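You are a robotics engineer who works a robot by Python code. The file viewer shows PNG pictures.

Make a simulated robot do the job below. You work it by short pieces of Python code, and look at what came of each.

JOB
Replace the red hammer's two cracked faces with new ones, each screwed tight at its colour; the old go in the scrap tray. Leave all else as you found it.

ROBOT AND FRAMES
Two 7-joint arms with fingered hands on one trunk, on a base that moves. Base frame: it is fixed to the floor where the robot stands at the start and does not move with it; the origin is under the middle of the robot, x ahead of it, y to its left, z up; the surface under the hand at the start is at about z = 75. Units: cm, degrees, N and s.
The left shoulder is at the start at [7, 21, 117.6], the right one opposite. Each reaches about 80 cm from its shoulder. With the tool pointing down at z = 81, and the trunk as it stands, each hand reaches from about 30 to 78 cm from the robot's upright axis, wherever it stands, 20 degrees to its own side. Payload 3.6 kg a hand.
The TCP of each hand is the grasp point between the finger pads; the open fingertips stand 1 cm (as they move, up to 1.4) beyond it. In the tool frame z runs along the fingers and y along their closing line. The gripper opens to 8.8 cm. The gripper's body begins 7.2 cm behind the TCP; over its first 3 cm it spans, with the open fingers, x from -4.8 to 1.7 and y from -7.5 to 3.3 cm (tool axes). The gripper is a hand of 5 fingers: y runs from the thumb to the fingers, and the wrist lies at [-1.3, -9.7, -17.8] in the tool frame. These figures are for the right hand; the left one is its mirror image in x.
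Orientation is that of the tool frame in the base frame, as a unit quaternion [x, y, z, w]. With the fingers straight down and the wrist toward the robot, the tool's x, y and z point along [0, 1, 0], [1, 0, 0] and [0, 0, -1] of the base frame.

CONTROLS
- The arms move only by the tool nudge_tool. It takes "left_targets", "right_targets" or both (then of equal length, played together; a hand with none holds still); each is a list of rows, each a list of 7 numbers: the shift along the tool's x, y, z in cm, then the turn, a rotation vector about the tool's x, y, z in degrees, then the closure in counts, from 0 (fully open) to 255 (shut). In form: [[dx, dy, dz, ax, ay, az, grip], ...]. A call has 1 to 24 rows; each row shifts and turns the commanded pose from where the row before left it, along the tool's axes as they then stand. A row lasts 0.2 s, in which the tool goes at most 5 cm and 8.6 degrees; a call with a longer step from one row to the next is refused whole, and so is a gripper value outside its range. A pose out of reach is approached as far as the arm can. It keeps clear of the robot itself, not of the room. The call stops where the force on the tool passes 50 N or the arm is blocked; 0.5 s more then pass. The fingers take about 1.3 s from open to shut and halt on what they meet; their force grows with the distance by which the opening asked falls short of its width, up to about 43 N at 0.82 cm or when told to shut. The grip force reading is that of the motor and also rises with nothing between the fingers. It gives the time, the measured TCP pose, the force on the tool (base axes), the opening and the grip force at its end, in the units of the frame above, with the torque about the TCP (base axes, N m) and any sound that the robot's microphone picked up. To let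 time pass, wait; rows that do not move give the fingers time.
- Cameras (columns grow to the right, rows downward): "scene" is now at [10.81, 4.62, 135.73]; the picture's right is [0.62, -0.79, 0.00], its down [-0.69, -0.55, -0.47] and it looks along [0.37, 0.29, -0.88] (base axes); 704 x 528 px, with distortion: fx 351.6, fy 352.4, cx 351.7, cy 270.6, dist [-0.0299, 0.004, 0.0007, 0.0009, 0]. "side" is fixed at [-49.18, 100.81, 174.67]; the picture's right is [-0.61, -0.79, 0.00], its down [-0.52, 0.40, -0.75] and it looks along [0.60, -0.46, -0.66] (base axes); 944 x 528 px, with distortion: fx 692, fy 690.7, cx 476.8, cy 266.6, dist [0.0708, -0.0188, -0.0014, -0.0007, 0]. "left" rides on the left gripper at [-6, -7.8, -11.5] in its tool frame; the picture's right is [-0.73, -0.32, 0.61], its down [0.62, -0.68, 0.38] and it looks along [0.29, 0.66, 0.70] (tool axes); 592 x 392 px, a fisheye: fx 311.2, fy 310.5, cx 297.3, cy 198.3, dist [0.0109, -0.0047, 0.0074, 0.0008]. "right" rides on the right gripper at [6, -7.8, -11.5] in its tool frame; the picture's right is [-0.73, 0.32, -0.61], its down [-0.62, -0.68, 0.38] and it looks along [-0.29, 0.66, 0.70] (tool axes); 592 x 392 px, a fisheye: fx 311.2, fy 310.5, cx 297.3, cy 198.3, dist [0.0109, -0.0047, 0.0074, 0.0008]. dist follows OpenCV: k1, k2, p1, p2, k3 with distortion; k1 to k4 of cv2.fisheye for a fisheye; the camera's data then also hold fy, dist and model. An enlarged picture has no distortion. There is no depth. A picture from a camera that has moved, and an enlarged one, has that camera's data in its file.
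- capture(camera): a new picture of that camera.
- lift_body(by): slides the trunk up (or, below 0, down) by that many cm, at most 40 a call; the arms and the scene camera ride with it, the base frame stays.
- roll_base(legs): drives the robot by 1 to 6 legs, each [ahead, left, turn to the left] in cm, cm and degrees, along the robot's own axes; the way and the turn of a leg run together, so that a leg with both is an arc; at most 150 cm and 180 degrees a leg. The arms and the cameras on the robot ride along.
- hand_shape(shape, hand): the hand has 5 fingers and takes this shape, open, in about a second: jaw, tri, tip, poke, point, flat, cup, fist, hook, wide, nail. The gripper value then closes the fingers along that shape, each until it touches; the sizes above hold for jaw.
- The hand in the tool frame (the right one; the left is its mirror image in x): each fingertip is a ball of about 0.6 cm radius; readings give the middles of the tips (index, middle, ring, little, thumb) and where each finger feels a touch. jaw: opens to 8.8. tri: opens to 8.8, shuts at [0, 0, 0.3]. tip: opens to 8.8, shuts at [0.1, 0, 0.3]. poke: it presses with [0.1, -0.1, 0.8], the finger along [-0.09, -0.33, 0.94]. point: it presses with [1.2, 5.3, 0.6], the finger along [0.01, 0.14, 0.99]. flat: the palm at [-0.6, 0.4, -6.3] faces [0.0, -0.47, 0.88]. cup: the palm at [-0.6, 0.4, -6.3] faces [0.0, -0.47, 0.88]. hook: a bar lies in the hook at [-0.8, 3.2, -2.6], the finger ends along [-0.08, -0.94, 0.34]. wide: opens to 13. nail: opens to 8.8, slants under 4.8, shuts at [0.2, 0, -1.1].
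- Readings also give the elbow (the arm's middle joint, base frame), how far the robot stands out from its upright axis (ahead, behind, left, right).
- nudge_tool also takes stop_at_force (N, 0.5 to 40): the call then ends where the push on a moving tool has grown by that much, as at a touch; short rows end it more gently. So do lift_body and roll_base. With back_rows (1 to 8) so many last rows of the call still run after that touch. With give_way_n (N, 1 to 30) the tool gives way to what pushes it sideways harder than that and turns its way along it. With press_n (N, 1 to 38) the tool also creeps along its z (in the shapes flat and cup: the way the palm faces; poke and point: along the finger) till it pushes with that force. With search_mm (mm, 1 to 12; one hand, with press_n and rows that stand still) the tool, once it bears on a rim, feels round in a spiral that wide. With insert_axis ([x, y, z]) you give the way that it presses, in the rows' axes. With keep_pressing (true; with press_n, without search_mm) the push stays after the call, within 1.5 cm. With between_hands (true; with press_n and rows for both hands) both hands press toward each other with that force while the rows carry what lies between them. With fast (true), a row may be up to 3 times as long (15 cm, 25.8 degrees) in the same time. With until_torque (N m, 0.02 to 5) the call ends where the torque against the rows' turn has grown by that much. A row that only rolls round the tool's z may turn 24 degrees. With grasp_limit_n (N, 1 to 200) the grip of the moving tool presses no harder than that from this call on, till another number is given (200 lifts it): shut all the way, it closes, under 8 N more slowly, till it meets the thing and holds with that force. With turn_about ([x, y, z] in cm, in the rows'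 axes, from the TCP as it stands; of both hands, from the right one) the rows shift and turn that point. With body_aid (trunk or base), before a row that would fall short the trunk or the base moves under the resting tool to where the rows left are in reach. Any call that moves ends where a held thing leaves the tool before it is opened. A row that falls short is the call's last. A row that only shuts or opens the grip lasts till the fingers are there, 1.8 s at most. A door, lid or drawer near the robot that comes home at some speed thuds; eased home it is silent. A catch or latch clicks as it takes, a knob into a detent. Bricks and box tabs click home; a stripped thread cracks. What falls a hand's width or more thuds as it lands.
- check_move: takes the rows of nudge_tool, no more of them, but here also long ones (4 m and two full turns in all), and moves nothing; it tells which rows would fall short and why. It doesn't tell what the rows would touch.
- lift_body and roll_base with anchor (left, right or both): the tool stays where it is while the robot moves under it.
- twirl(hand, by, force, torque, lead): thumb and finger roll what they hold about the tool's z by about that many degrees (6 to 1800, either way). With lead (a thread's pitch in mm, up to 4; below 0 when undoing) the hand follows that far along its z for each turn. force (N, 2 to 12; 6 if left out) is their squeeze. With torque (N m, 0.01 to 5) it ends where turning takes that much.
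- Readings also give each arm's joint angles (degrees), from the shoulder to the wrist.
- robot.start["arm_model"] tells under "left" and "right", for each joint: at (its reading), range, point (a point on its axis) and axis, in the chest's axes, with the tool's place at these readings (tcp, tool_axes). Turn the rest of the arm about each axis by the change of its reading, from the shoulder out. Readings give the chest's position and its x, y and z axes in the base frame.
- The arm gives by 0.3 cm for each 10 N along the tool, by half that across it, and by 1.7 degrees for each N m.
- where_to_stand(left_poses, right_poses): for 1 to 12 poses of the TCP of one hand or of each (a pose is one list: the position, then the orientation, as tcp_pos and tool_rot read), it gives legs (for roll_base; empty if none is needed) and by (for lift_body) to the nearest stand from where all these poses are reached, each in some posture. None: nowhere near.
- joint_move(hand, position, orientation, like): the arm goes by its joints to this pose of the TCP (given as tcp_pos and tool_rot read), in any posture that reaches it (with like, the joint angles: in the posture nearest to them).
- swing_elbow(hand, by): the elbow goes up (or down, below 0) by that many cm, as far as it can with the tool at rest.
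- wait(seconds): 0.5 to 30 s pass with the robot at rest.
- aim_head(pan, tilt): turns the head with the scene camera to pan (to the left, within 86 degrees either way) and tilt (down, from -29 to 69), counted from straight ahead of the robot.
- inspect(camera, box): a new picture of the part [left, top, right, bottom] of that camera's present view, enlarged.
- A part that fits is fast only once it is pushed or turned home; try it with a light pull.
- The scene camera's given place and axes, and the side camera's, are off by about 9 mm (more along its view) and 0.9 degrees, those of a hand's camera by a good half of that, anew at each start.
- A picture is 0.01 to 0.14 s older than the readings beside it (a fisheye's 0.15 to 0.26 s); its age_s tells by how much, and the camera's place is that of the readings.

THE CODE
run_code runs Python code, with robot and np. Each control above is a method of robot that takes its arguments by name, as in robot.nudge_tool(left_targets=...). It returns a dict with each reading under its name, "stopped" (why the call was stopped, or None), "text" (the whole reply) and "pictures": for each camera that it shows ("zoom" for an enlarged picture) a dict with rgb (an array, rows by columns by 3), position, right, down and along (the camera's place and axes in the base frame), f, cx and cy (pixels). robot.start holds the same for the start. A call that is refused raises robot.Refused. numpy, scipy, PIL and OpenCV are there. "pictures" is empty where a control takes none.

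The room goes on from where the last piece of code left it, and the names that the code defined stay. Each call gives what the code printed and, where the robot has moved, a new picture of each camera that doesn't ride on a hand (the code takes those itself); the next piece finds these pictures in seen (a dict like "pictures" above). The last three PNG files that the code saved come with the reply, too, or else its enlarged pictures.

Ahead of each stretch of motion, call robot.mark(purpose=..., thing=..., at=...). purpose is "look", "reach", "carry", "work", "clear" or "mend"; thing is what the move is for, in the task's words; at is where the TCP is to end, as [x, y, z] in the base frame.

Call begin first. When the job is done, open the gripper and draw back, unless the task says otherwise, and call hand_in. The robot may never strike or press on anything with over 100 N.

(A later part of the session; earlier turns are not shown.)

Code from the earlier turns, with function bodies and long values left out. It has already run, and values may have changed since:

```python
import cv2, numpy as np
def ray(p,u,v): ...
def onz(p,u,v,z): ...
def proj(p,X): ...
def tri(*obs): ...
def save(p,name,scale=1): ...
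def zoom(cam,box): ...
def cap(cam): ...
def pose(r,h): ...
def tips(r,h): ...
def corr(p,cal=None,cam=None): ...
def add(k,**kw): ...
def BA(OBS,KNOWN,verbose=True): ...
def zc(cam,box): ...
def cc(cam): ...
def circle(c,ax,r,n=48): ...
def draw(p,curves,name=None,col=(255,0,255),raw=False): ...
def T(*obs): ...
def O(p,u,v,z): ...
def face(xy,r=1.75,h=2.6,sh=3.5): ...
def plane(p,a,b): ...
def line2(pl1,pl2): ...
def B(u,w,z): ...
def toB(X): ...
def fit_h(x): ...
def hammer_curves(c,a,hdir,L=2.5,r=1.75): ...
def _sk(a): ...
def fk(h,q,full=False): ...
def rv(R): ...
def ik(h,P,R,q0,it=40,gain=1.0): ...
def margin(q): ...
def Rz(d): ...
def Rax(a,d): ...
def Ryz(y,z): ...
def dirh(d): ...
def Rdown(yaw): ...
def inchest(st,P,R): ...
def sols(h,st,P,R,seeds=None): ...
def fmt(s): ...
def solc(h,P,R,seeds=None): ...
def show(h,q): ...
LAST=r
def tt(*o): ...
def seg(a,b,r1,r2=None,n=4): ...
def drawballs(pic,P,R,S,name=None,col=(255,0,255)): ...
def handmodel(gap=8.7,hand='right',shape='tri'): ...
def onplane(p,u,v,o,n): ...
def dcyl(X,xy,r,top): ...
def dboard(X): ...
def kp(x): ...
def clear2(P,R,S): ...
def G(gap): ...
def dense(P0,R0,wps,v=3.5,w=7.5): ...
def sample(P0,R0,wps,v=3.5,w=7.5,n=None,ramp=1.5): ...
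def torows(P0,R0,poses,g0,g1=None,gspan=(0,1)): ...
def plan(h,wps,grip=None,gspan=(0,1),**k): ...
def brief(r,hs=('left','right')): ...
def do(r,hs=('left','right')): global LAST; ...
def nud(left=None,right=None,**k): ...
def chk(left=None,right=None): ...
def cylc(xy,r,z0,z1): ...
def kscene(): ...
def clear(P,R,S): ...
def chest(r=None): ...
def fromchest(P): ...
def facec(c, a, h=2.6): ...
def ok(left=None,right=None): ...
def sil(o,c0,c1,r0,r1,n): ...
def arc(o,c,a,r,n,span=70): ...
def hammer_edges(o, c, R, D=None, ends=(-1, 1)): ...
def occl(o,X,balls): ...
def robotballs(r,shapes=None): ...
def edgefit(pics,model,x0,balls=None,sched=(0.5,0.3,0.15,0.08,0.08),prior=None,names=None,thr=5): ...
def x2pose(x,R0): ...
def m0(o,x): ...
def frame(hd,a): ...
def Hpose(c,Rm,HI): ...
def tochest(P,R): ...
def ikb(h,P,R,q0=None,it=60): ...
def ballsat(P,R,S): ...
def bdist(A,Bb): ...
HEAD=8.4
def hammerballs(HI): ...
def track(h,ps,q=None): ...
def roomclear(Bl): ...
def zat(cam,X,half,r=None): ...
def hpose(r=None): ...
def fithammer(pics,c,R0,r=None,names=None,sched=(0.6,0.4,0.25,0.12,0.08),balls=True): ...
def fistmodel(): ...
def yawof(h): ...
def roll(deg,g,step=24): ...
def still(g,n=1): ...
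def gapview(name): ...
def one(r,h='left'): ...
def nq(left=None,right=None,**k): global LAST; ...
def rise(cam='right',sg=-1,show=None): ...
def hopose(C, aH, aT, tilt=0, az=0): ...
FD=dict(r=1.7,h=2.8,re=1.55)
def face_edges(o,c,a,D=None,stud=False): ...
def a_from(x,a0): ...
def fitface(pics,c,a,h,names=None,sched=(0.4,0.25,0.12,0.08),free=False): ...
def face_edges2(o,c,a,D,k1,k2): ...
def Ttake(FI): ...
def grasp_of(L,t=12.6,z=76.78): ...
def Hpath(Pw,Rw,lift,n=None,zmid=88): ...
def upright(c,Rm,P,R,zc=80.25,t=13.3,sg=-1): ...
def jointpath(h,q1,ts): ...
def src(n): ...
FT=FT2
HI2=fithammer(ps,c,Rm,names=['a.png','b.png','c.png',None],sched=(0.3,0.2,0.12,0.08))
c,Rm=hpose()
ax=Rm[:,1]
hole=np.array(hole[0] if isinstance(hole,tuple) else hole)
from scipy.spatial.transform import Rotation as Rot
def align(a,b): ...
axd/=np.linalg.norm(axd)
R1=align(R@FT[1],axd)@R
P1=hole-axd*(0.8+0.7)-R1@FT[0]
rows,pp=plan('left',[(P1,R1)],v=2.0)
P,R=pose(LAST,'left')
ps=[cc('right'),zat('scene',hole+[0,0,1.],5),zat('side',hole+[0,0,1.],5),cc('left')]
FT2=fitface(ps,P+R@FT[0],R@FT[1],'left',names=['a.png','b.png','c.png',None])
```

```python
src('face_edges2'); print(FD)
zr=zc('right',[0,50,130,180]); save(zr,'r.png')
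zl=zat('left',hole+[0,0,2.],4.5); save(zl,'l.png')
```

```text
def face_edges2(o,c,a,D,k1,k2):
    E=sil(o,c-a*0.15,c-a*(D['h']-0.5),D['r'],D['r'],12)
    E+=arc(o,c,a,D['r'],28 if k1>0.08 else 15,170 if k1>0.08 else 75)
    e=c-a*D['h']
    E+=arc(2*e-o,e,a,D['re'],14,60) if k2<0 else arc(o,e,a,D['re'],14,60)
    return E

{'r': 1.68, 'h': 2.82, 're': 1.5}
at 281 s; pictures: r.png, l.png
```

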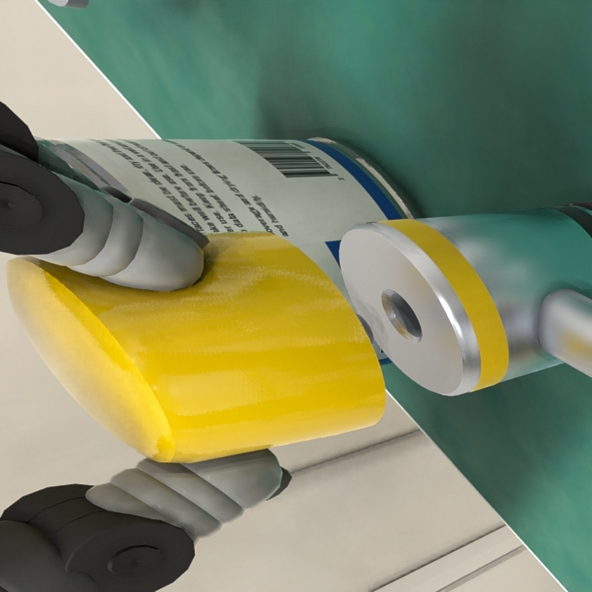

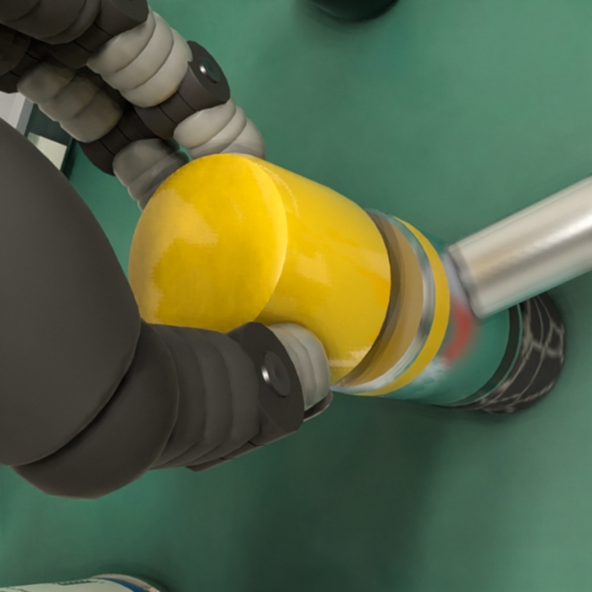

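```python
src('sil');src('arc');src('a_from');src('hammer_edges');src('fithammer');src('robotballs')
def fitface3(pics,c,a,h='left',names=None,sched=(0.3,0.2,0.12,0.08),free=False,balls=None,D=None):
    D=D or FD3;ks=['r','rt','h']
    def m(o,x):
        cc_,aa=x[:3],a_from(x[3:5],a);d=dict(zip(ks,x[5:])) if free else D
        E=sil(o,cc_-aa*0.1,cc_-aa*(d['h']-0.15),d['r'],d['rt'],12)
        E+=arc(o,cc_,aa,d['r'],15,75)
        E+=arc(o,cc_-aa*d['h'],aa,d['rt'],15,75)
        return E
    x=edgefit(pics,m,[*c,0,0]+([D[k] for k in ks] if free else []),balls if balls is not None else np.array([[0,0,0,0.1]]),sched=sched,names=names)
    c2,a2=x[:3],a_from(x[3:5],a);P,R=pose(LAST,h);print('face',c2,a2,x[5:],'in',h,R.T@(c2-P),R.T@a2);return R.T@(c2-P),R.T@a2
FD3={'r':1.7,'rt':1.55,'h':2.55}
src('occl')
```

```text
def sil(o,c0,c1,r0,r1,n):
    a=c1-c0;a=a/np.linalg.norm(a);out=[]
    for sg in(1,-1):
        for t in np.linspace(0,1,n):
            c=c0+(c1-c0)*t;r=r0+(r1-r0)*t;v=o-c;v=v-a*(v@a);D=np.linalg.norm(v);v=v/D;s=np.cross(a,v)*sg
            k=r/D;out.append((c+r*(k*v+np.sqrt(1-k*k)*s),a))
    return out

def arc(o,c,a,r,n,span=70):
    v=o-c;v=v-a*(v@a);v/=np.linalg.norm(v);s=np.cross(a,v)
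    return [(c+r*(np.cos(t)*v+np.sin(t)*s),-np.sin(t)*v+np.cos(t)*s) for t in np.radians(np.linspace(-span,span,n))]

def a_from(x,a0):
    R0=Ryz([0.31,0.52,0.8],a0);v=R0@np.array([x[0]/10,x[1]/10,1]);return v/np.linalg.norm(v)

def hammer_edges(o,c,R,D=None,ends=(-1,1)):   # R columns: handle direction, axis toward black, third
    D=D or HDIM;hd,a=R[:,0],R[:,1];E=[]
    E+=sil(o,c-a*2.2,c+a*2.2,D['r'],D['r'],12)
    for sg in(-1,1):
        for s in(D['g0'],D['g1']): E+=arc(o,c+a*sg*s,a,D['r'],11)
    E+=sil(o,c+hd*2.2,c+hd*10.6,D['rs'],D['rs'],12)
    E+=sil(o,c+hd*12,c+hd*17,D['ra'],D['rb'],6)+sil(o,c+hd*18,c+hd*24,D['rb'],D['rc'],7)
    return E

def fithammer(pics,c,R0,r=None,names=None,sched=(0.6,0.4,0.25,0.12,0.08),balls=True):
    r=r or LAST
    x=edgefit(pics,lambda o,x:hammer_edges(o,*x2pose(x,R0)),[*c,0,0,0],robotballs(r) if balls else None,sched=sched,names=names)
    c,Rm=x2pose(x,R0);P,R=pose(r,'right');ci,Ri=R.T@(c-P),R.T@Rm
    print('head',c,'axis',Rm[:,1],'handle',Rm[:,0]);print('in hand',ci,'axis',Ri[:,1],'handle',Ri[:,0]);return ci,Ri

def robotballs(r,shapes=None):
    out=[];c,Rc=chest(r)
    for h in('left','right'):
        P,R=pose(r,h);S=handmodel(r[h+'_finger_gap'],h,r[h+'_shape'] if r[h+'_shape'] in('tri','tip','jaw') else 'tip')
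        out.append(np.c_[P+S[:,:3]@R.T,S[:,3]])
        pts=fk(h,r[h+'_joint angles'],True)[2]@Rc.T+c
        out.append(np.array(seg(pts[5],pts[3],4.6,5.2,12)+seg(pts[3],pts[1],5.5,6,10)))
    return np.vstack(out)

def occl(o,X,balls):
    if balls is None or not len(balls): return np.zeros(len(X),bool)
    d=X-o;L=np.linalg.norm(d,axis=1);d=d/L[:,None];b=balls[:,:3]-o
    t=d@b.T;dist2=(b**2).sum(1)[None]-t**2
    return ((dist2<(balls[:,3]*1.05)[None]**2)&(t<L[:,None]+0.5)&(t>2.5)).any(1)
at 281 s; pictures: none, as the robot has not moved
```

```python
pics=[zr,ps[1],ps[2],zl]
P,R=pose(LAST,'left')
def tipballs(h,r=0.75):
    P,R=pose(LAST,h);t=np.array(LAST[h+'_fingertips'],float);return np.c_[P+t@R.T,np.full(len(t),r)]
F3=fitface3(pics,P+R@FT[0],R@FT[1],names=['a.png','b.png','c.png',None],free=True,balls=tipballs('left'))
c,Rm=hpose()
H3=fithammer(pics,c,Rm,sched=(0.25,0.15,0.1,0.08))
```

```text
fit n [36, 34, 49, 16] median 0.015
face [19.45 58.78 84.21] [-0.06  0.08 -0.99] [1.78 1.57 2.62] in left [ 0.08 -0.29  2.08] [ 0.05 -0.02  1.  ]
fit n [28, 63, 66, 47] median 0.022
head [19.43 58.61 80.32] axis [ 0.   -0.01 -1.  ] handle [-0.58 -0.82  0.01]
in hand [12.83  1.83  2.61] axis [-0.18  0.98  0.11] handle [-0.89 -0.12 -0.44]
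at 281 s; pictures: a.png, b.png, c.png
```

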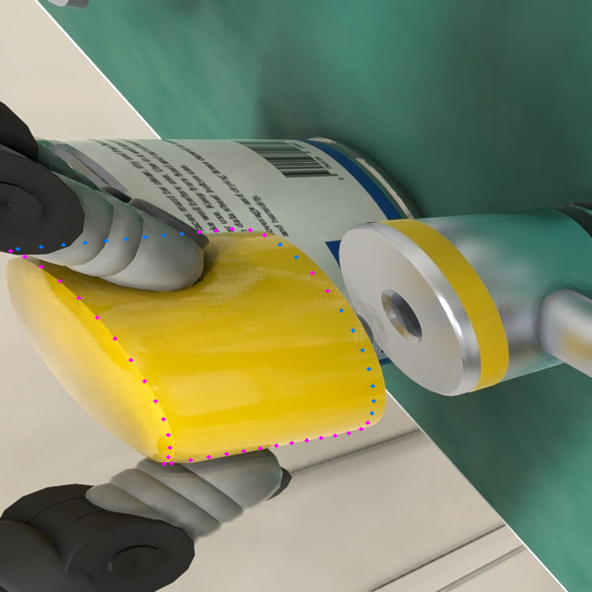

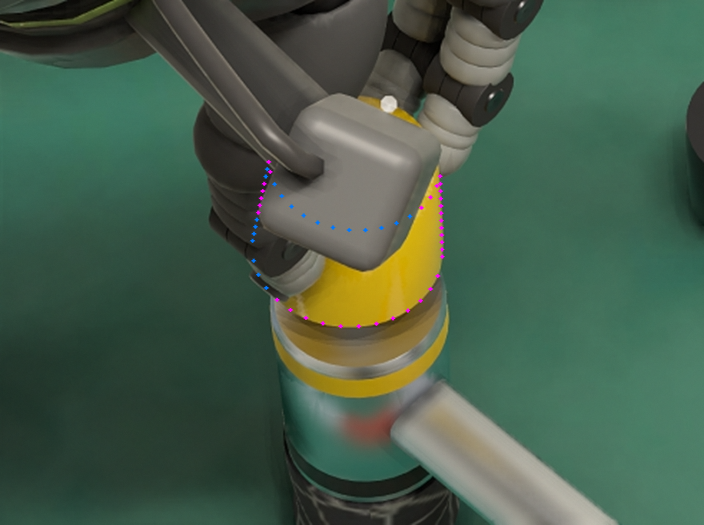

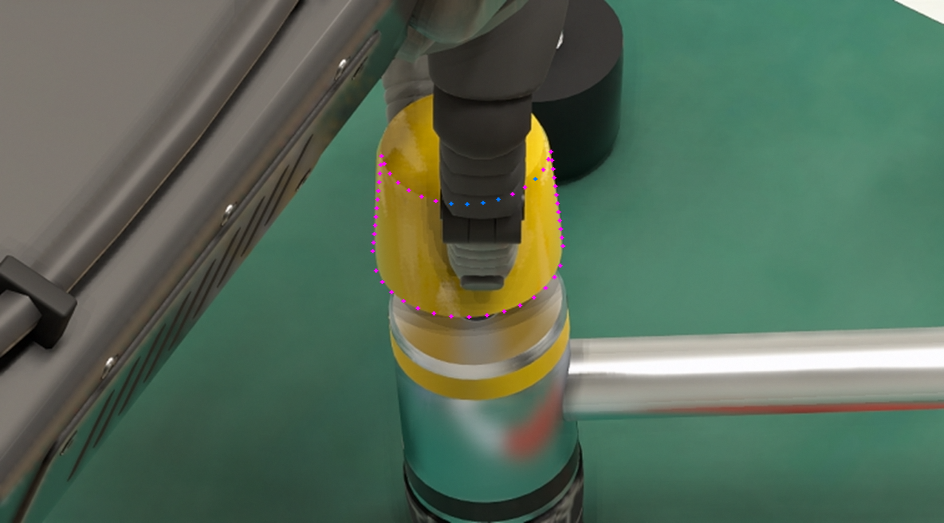

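```python
FT=(np.array([0.1,-0.29,2.2]),np.array([0.045,-0.022,1.])/np.linalg.norm([0.045,-0.022,1.]))
hole=np.array([19.44,58.63,82.7]);axd=np.array([-0.008,-0.012,-1]);axd/=np.linalg.norm(axd)
P,R=pose(LAST,'left')
R2=align(R@FT[1],axd)@R
P2=hole-axd*(0.8+0.25)-R2@FT[0]
rows,pp=plan('left',[(P2,R2)],n=2)
print(rows)
robot.mark(purpose='carry',thing='new yellow face',at=list(np.round(P2+axd*0.6,1)))
nq(left=rows)
P,R=pose(LAST,'left');print('tip',P+R@(FT[0]+0.8*FT[1]),R@FT[1])
zr=zc('right',[0,50,130,180]); save(zr,'r.png')
zs=zat('side',hole+[0,0,1.],5);save(zs,'s.png')
zl=zat('scene',hole+[0,0,1.],5); save(zl,'l.png')
```

```text
[[-0.012424278803361449, -0.05942809792981781, 0.156226290473843, -2.701874111450724, -1.5267484898240031, 0.0879958682391487, 255.0], [-0.008393172966344242, -0.06671739146810922, 0.1535286933631775, -2.7018741114507234, -1.5267484898240027, 0.08799586823915964, 255.0]]
t 282.2 None [19.56, 58.39, 86.1] F [-0.6, -0.2, 0.1] T [-0.02, -0.01, 0.01] gap 2.27 touch [[-0.52, 1.18, 0.33], [0.66, 1.22, 0.47], None, None, [0.17, -1.92, 0.24]] yaw -35 elz 106.36 | rightF [-0.7, -0.7, -2.7] []
tip [19.32 58.47 83.09] [-0.01 -0.01 -1.  ]
at 282 s; pictures: scene, side, r.png, s.png, l.png
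```

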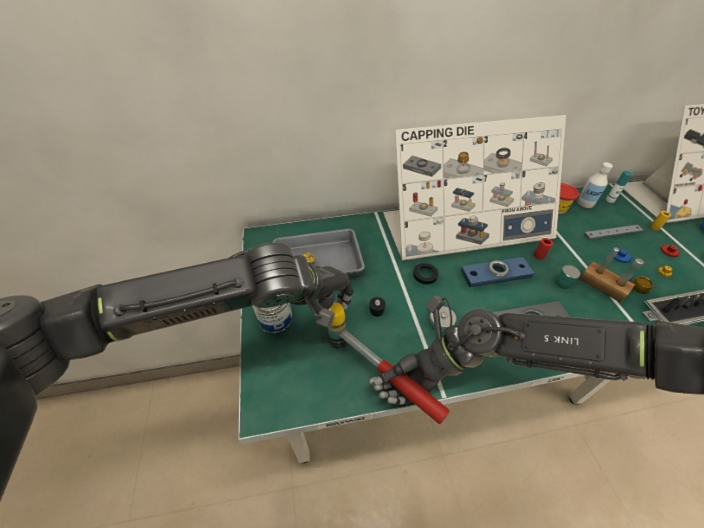

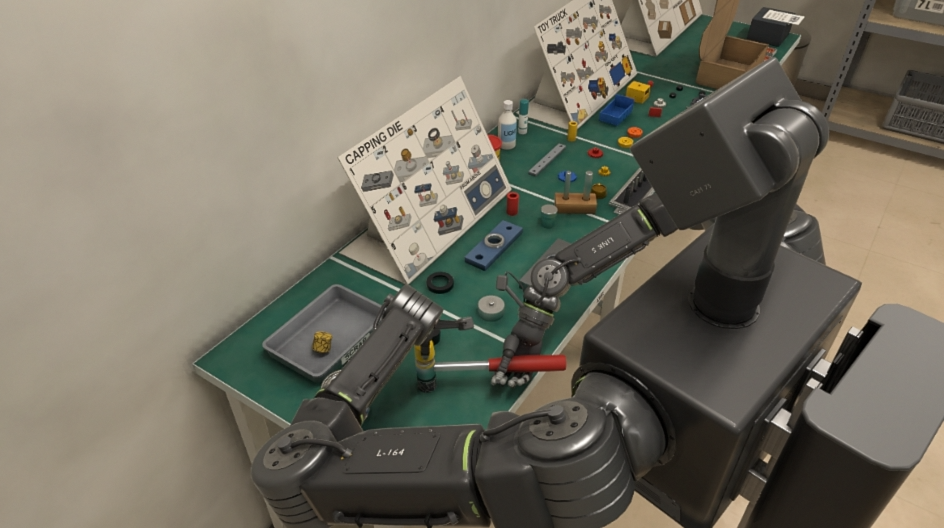

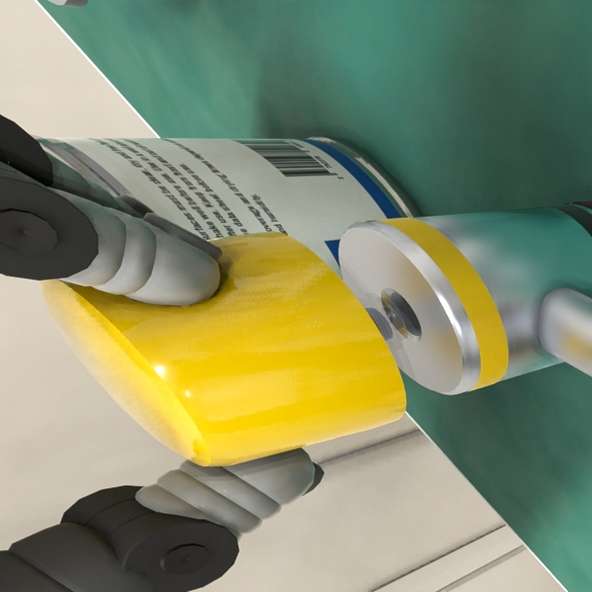

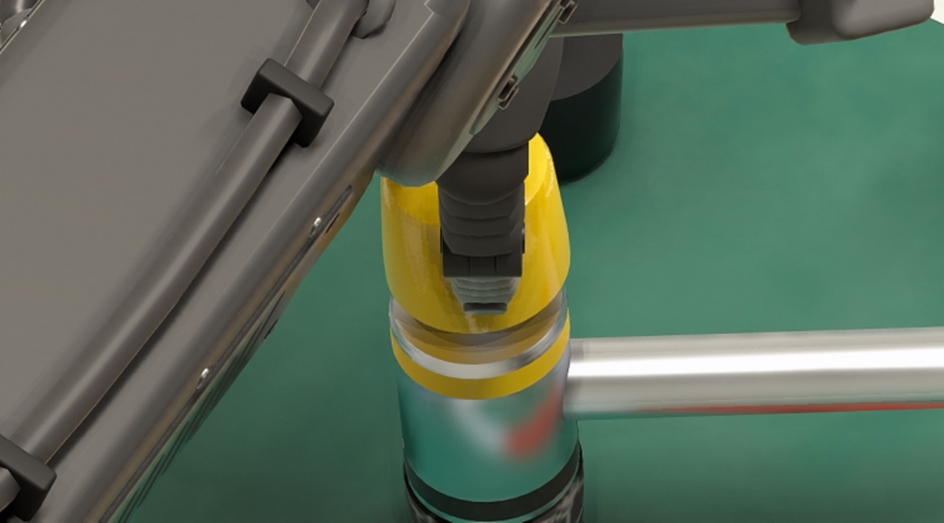

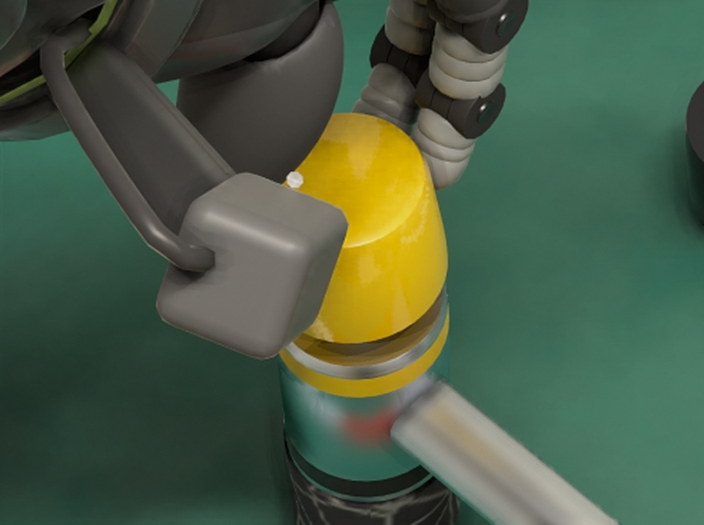

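```python
P,R=pose(LAST,'left')
d=R.T@(axd*1.0+np.array([0.04,0.05,0]))
rows=[[*(d/5),0,0,0,255]]*5
r=nq(left=rows,stop_at_force=3)
P,R=pose(LAST,'left');print('tip',P+R@(FT[0]+0.8*FT[1]),R@FT[1])
zr=zc('right',[0,50,130,180]); save(zr,'r.png')
zs=zat('side',hole+[0,0,1.],5);save(zs,'s.png')
zl=zat('scene',hole+[0,0,1.],5); save(zl,'l.png')
```

```text
t 284.0 stopped in row 5 (left hand): the force on the tool changed by as much as was asked; the commanded pose now lies on the row's line, as far along as the tool got [19.68, 58.46, 85.39] F [0.5, 0.9, 0.2] T [-0.01, 0.02, 0.01] gap 2.35 touch [[-0.53, 1.19, 0.25], [0.6, 1.15, 0.47], None, None, [-0.11, -1.91, 0.29]] yaw -35 elz 105.7 | rightF [-0.8, 0.8, -3.8] []
tip [19.43 58.53 82.38] [-0.01 -0.01 -1.  ]
at 284 s; pictures: scene, side, r.png, s.png, l.png
```

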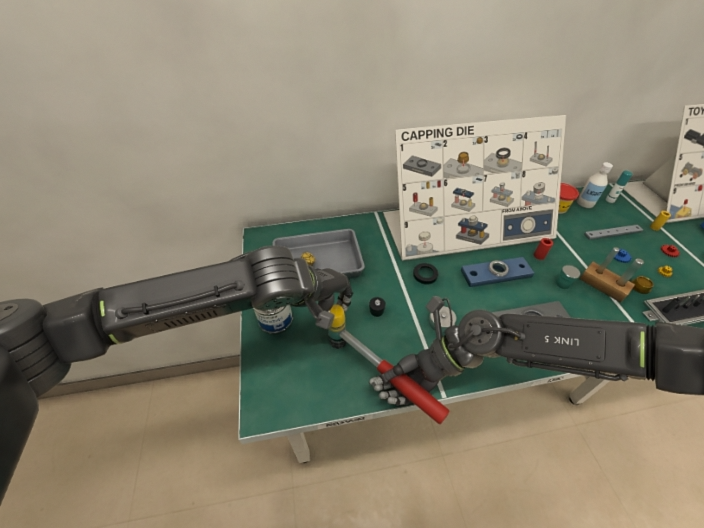

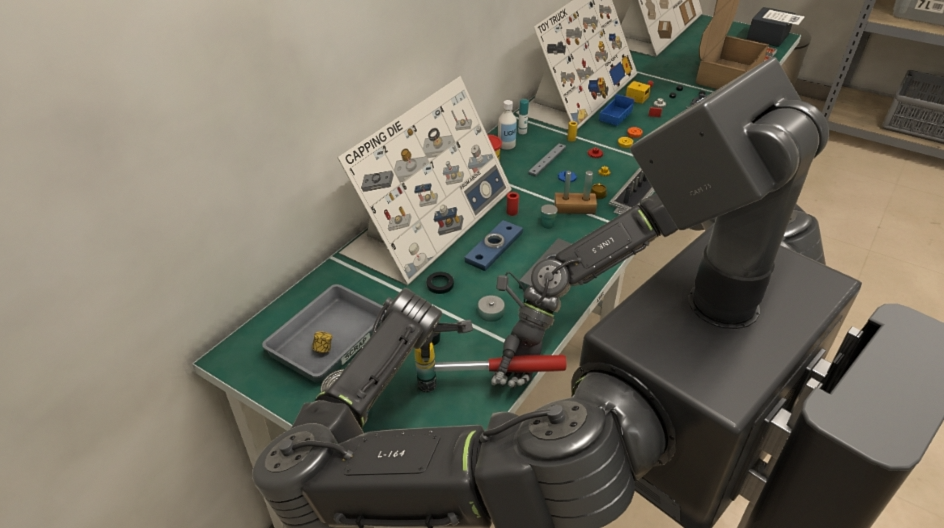

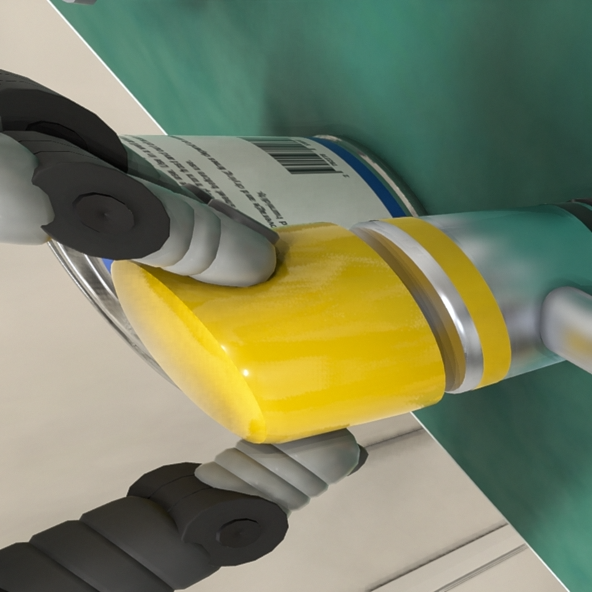

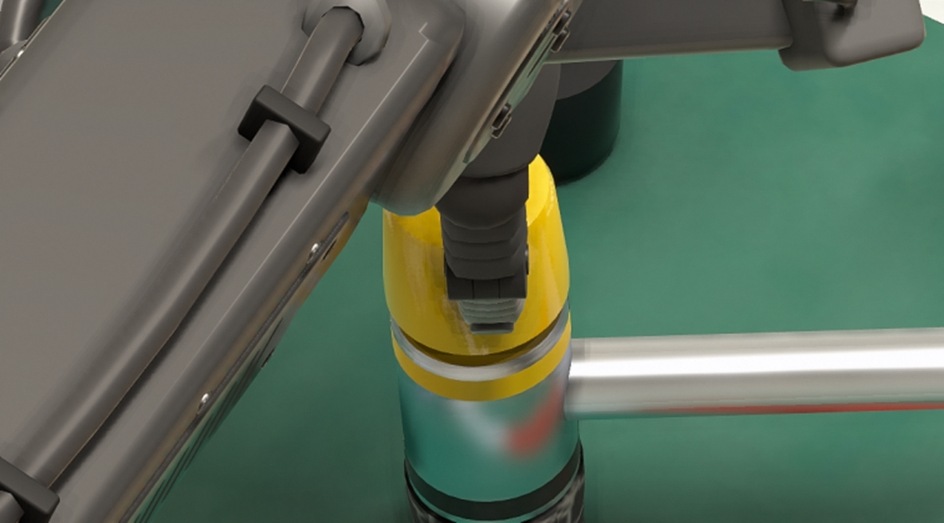

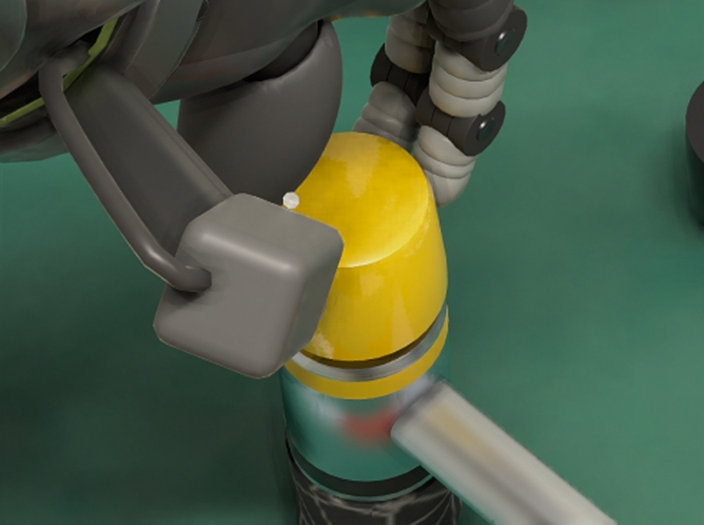

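```python
robot.mark(purpose='work',thing='new yellow face',at=[19.5,58.6,85.2])
P,R=pose(LAST,'left')
a=R.T@axd; pv=R.T@(hole-axd*2.7-P); print(a,pv)
rows=[[0,0,0,*(a*8.2),255]]*11
r=nq(left=rows,press_n=4,turn_about=list(pv),until_torque=0.2)
print(r['text'][:300])
zr=zc('right',[0,50,130,180]); save(zr,'r.png')
zl=zat('scene',hole+[0,0,1.],5); save(zl,'l.png')
```

```text
[ 0.05 -0.02  1.  ] [ 0.08 -0.29 -0.02]
t 286.7 None [19.1, 58.42, 85.32] F [1.0, -1.2, 3.9] T [0.01, -0.04, 0.04] gap 2.39 touch [[-0.5, 1.2, 0.28], [0.56, 1.38, 0.4], None, None, [0.06, -1.83, 0.31]] yaw -125 elz 107.14 | rightF [-0.4, 1.6, -4.0] []
time: 286.7
left_tcp_pos: [19.1, 58.42, 85.32]
left_tool_rot: [0.973, -0.231, -0.025, 0.013]
left_force: [1.0, -1.2, 3.9]
left_ft_torque: [0.01, -0.04, 0.04]
left_finger_gap: 2.39
left_finger_force: 11.7
left_shape: tri
left_fingertips: [[-0.74, 1.5, 0.34], [0.57, 1.6, 0.36], [2.12, -0.4, -5.47], [3
at 287 s; pictures: scene, side, r.png, l.png
```

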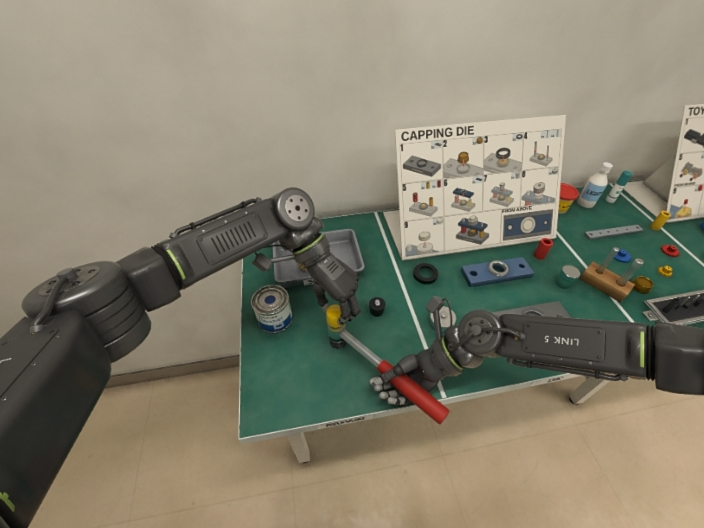

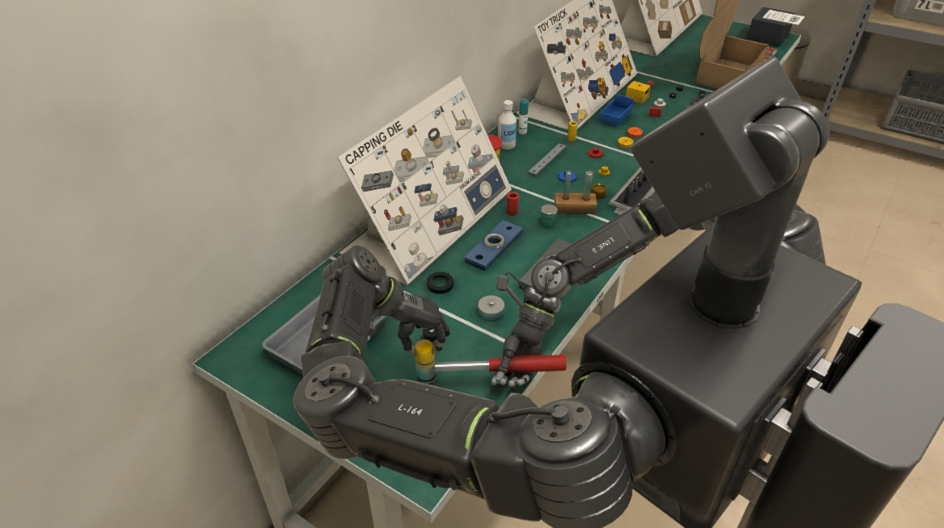

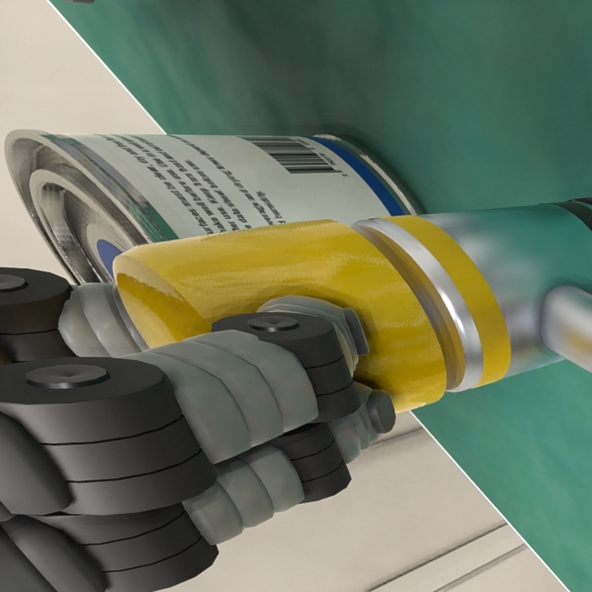

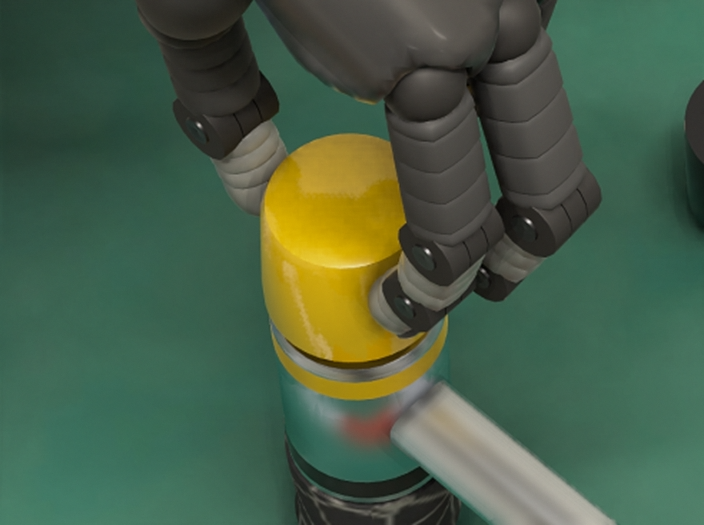

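```python
def Ron(yaw,axd):
    R=Rdown(HEAD+yaw);return align(R[:,2],axd)@R
def backstroke(Pt,axd,yaw1,g,h='left'):
    P,R=pose(LAST,h);y0=yawof(h);Rt=Ron(y0+5*np.sign(yaw1-y0),axd)
    row=[*(R.T@(Pt-P)),*np.degrees(Rot.from_matrix(R.T@Rt).as_rotvec()),g]
    return still(g)+[row]+roll(-(yaw1-y0-5*np.sign(yaw1-y0)),g)
GO=G(4.3)
Pt=hole-axd*2.6
rows=backstroke(Pt,axd,-10,GO);print(rows[1])
if ok(left=rows):
    nq(left=rows)
    rows=still(255)+roll(115,255)
    if ok(left=rows): nq(left=rows,grasp_limit_n=10,press_n=3,until_torque=0.25)
zr=zc('right',[0,50,130,180]); save(zr,'r.png')
zl=zat('scene',hole+[0,0,1.],5); save(zl,'l.png')
```

```text
[np.float64(0.2142547356100877), np.float64(-0.37795374994531633), np.float64(-0.0027771970488481724), np.float64(1.1865091332722097), np.float64(2.3972145288786058), np.float64(-5.028455406378826), 129.6857142857143]
t 290.0 None [19.45, 58.82, 85.25] F [-0.4, 0.8, -0.1] T [0.02, 0.01, 0.02] gap 4.28 touch None yaw -10 elz 105.68 | rightF [-0.1, 0.0, -3.6] []
t 293.0 None [19.43, 58.7, 85.11] F [-0.9, -2.0, 2.7] T [-0.03, -0.02, 0.03] gap 2.47 touch [[-0.52, 1.52, 0.4], [0.51, 1.35, 0.39], None, None, [-0.18, -1.65, 0.25]] yaw -125 elz 108.13 | rightF [-0.7, 0.8, -1.2] []
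at 293 s; pictures: scene, side, r.png, l.png
```

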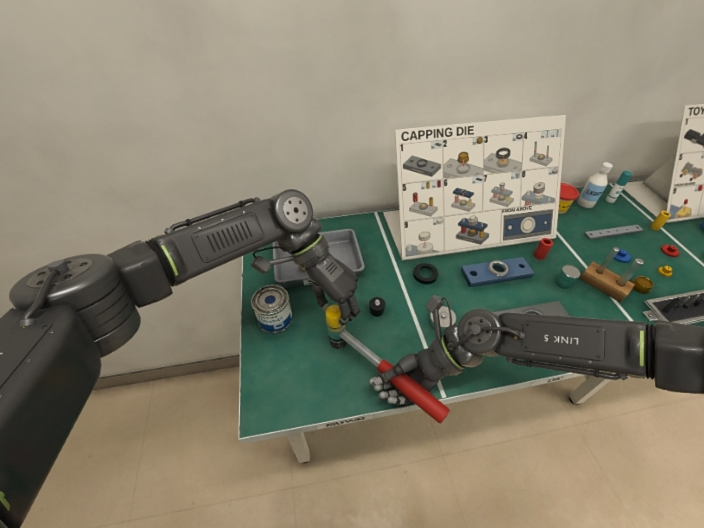

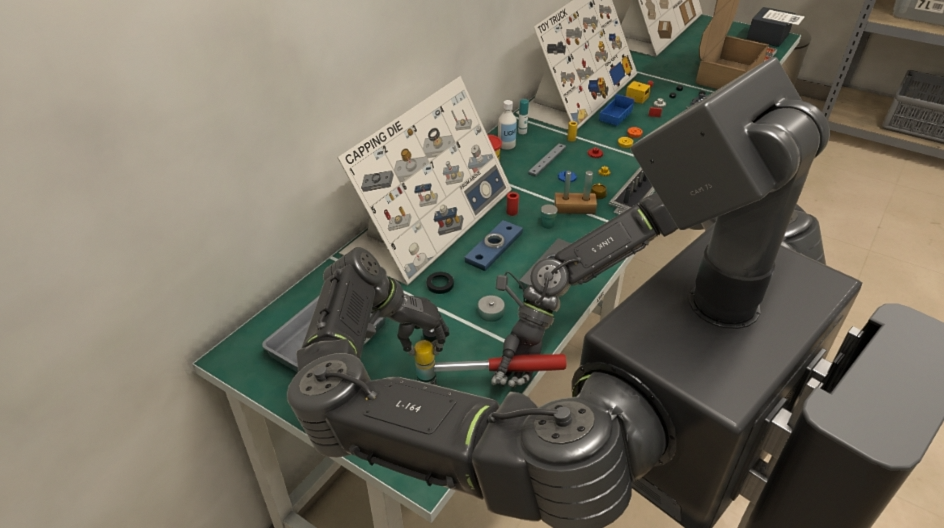

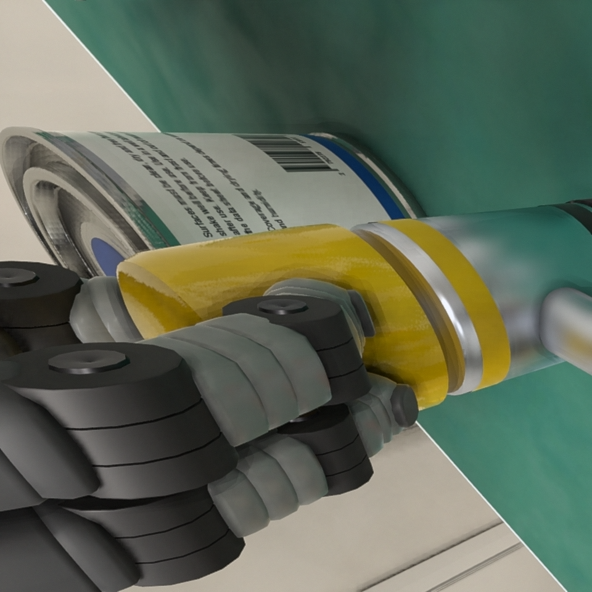

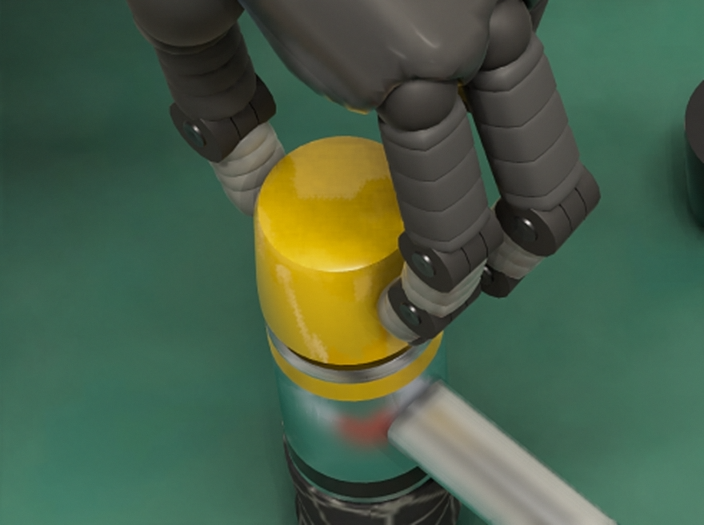

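```python
turned=205
def stroke_in(hole,axd,h0=2.6,gl=10,ut=0.2,pn=3):
    global turned
    Pt=hole-axd*(h0-0.125*turned/360)
    P,R=pose(LAST,'left');d=R.T@(Pt-P);y0=yawof('left')
    rows=still(GO)+[[*(d*(np.linalg.norm(d)>0.12)),0,0,0,GO]][:int(np.linalg.norm(d)>0.3)]+roll(y0+10,GO)
    if not ok(left=rows): return False
    r=nq(left=rows)
    if r['stopped']: return False
    y0=yawof('left');rows=still(255)+roll(y0+125,255)
    if not ok(left=rows): return False
    r=nq(left=rows,grasp_limit_n=gl,press_n=pn,until_torque=ut)
    turned+=y0-yawof('left');print('turned',round(turned))
    return not r['stopped']
for k in range(5):
    if not stroke_in(hole,axd): break
zr=zc('right',[0,50,130,180]); save(zr,'r.png')
zl=zat('scene',hole+[0,0,1.],5); save(zl,'l.png')
```

```text
t 295.7 None [19.35, 58.84, 85.19] F [0.8, 0.7, 0.0] T [0.02, 0.03, -0.01] gap 4.34 touch None yaw -11 elz 107.72 | rightF [-1.0, 1.0, -2.4] []
t 298.8 None [19.38, 58.7, 85.12] F [0.4, -2.3, 2.2] T [-0.01, -0.01, 0.06] gap 2.71 touch [[-0.58, 1.61, 0.36], [0.64, 1.42, 0.43], None, None, [-0.05, -1.62, 0.17]] yaw -125 elz 108.59 | rightF [0.2, 1.9, -1.8] []
turned 319
t 301.5 None [19.55, 58.75, 84.99] F [0.2, 0.0, -0.6] T [-0.03, -0.05, -0.01] gap 4.26 touch None yaw -10 elz 106.84 | rightF [-0.4, 0.4, -2.5] []
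t 304.5 None [19.46, 58.76, 84.78] F [1.2, -1.1, 2.4] T [0.02, 0.0, 0.02] gap 2.6 touch [[-0.7, 1.61, 0.3], [0.47, 1.6, 0.34], None, None, [-0.03, -1.67, 0.3]] yaw -125 elz 108.64 | rightF [-1.4, 0.7, -3.1] []
turned 434
t 307.4 None [19.46, 58.68, 85.05] F [-1.7, 0.4, 0.2] T [0.0, 0.0, 0.03] gap 4.28 touch None yaw -10 elz 109.05 | rightF [-0.1, 0.2, -2.4] []
t 310.5 None [19.46, 58.54, 84.88] F [0.6, 0.5, 2.4] T [0.02, -0.04, 0.02] gap 2.65 touch [[-0.64, 1.63, 0.3], [0.67, 1.55, 0.39], None, None, [0.0, -1.63, 0.19]] yaw -125 elz 109.6 | rightF [-1.1, 0.6, -3.1] []
turned 549
t 313.4 None [19.47, 58.67, 84.76] F [-1.0, 0.4, -0.5] T [-0.01, 0.0, 0.02] gap 4.31 touch None yaw -10 elz 108.41 | rightF [-0.3, -0.4, -3.5] []
t 316.4 None [19.49, 58.43, 84.63] F [1.4, -1.5, 2.1] T [0.05, -0.06, 0.05] gap 2.77 touch [[-0.56, 1.68, 0.33], [0.55, 1.62, 0.49], None, None, [-0.06, -1.55, 0.22]] yaw -125 elz 109.26 | rightF [-2.6, -0.1, -2.8] []
turned 664
t 319.4 None [19.41, 58.84, 84.99] F [0.0, 0.8, -0.2] T [-0.04, 0.03, 0.02] gap 4.31 touch None yaw -10 elz 110.06 | rightF [-0.8, 1.0, -4.1] []
t 322.9 None [19.51, 58.68, 84.87] F [3.7, -3.3, 1.8] T [0.05, -0.07, 0.05] gap 2.65 touch [[-0.75, 1.91, 0.36], [0.63, 1.5, 0.81], None, None, [-0.03, -1.28, 0.15]] yaw -125 elz 109.93 | rightF [-4.0, 1.9, -2.3] []
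turned 779
at 323 s; pictures: scene, side, r.png, l.png
```

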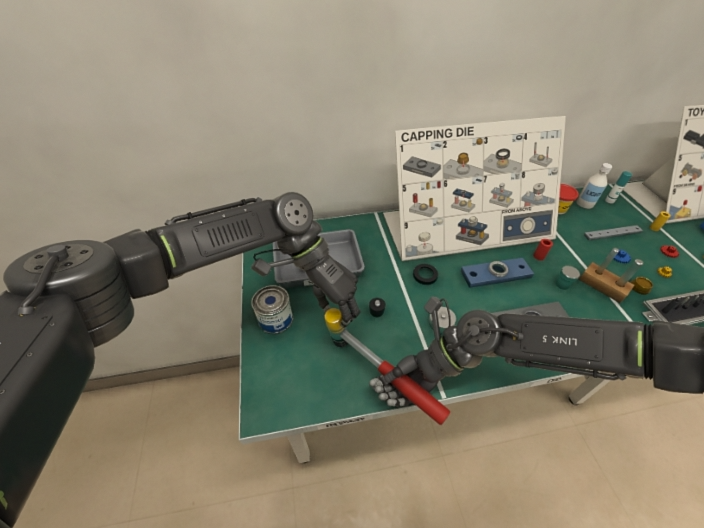

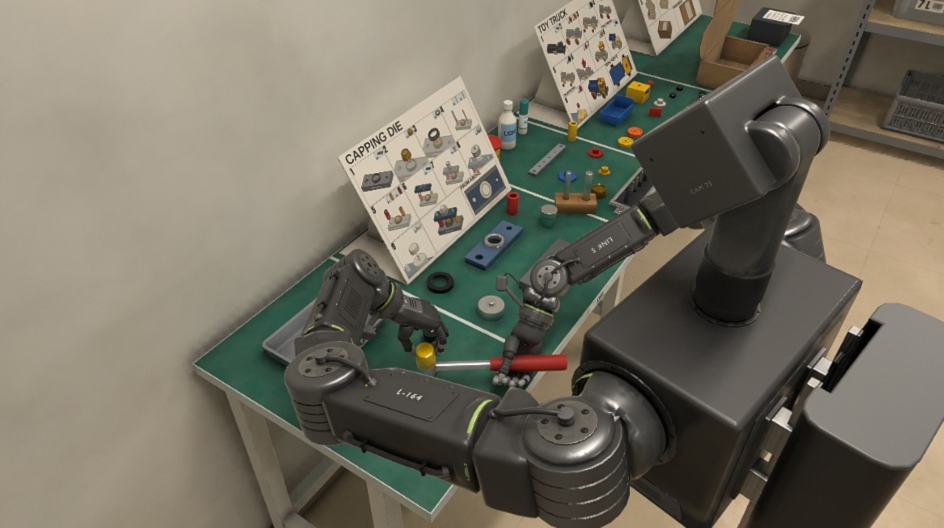

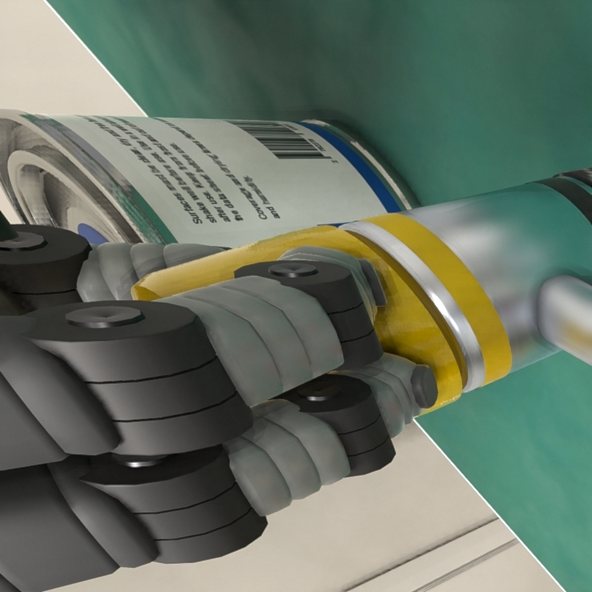

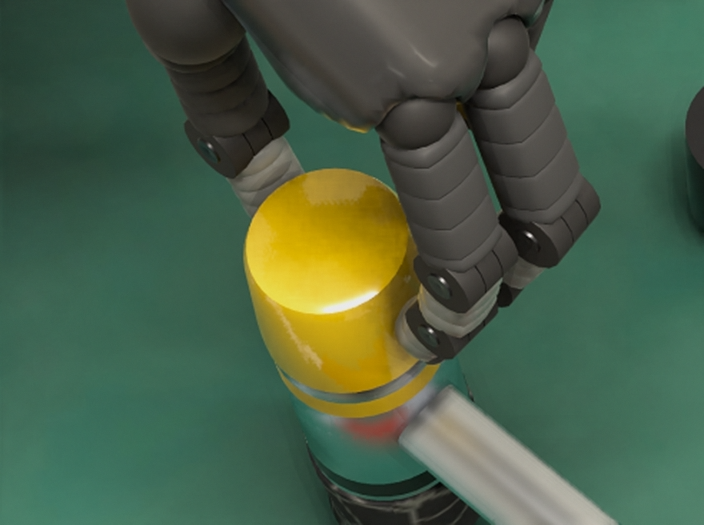

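```python
c,Rm=hpose()
ps=[zc('right',[0,20,220,240]),cc('right'),zat('scene',c,7),zat('side',c,7),cc('left')]
Rg=Rax(Rm[:,0],0)@Rm
best=None
for ang in (-8,8):
    Rg=Rax(Rm[:,0],ang)@Rm
    print(ang,Rg[:,1]);H=fithammer(ps,c,Rg,names=['a%d.png'%(ang>0),None,'b%d.png'%(ang>0),None,None])
print(LAST['right_tcp_pos'],LAST['right_touch'])
```

```text
-8 [-0.12  0.06 -0.99]
fit n [76, 91, 67, 6, 80] median 0.019
head [19.4  58.41 80.3 ] axis [ 0.12 -0.09 -0.99] handle [-0.59 -0.81  0.  ]
in hand [13.04  2.    2.31] axis [-0.12  0.99 -0.02] handle [-0.9  -0.12 -0.42]
8 [ 0.11 -0.1  -0.99]
fit n [76, 91, 67, 8, 79] median 0.019
head [19.4  58.41 80.3 ] axis [ 0.12 -0.09 -0.99] handle [-0.59 -0.81  0.  ]
in hand [13.04  2.    2.31] axis [-0.12  0.99 -0.02] handle [-0.9  -0.12 -0.42]
[9.01, 49.96, 80.19] [[0.77, 1.34, -3.13], None, None, [-4.0, 1.08, -5.72], [0.13, -0.89, -3.07]]
at 323 s; pictures: b0.png, a1.png, b1.png
```

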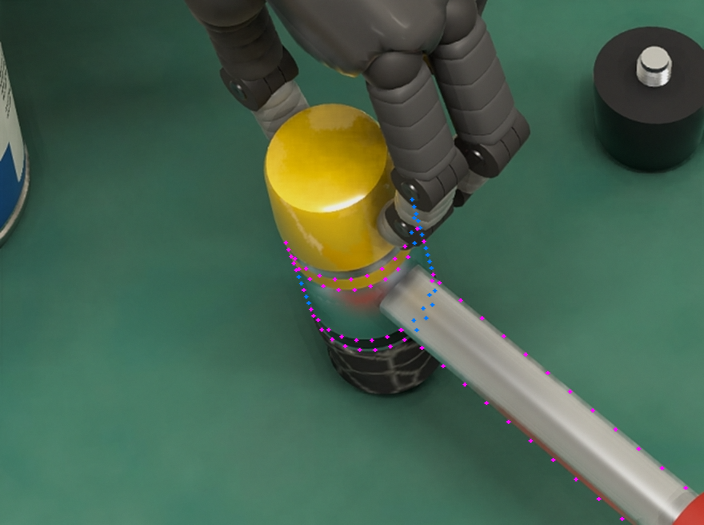

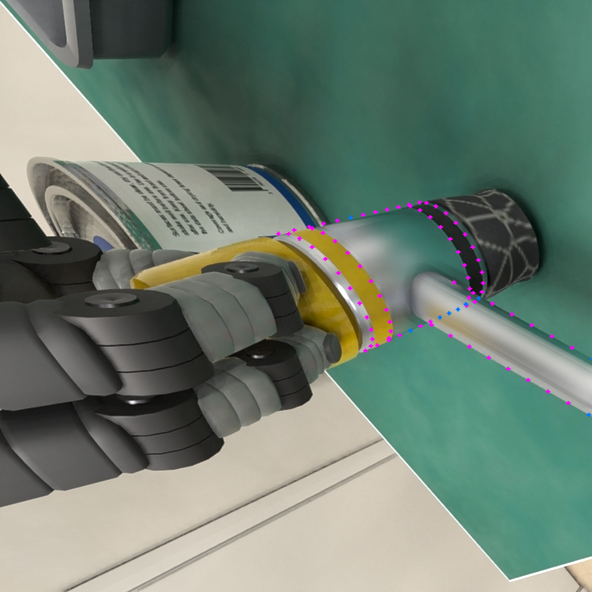

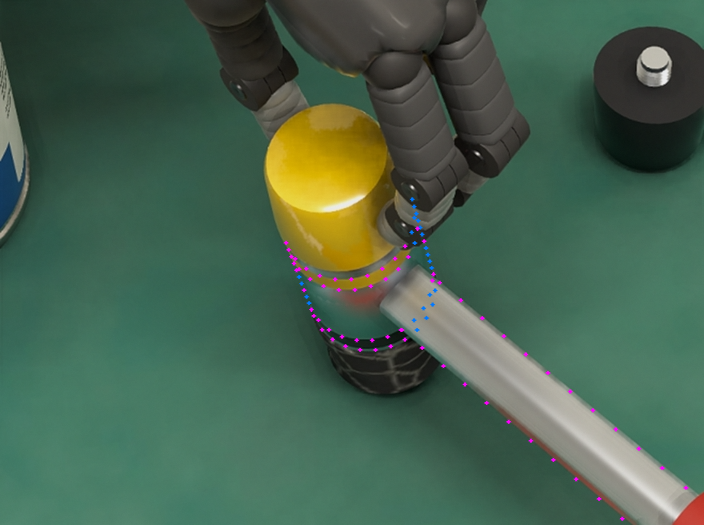

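```python
HI=H
nq(left=still(GO))
def refit(names=None,sched=(0.45,0.3,0.15,0.08)):
    global HI
    c,Rm=hpose()
    ps=[zat('right',c,6),cc('right'),zat('scene',c,7),zat('side',c,7),cc('left')]
    HI=fithammer(ps,c,Rm,names=names,sched=sched);return hpose()
c,Rm=refit(['a.png',None,'b.png',None,None])
```

```text
t 325.0 None [19.51, 58.67, 84.83] F [0.1, 0.0, -0.1] T [0.01, 0.03, -0.02] gap 4.37 touch None yaw -125 elz 109.93 | rightF [-0.1, -0.3, -3.3] []
fit n [74, 88, 61, 28, 71] median 0.019
head [20.03 58.03 80.2 ] axis [ 0.06 -0.06 -1.  ] handle [-0.61 -0.79  0.02]
in hand [12.99  1.99  1.86] axis [-0.16  0.99  0.03] handle [-0.91 -0.13 -0.4 ]
at 325 s; pictures: scene, side, a.png, b.png
```

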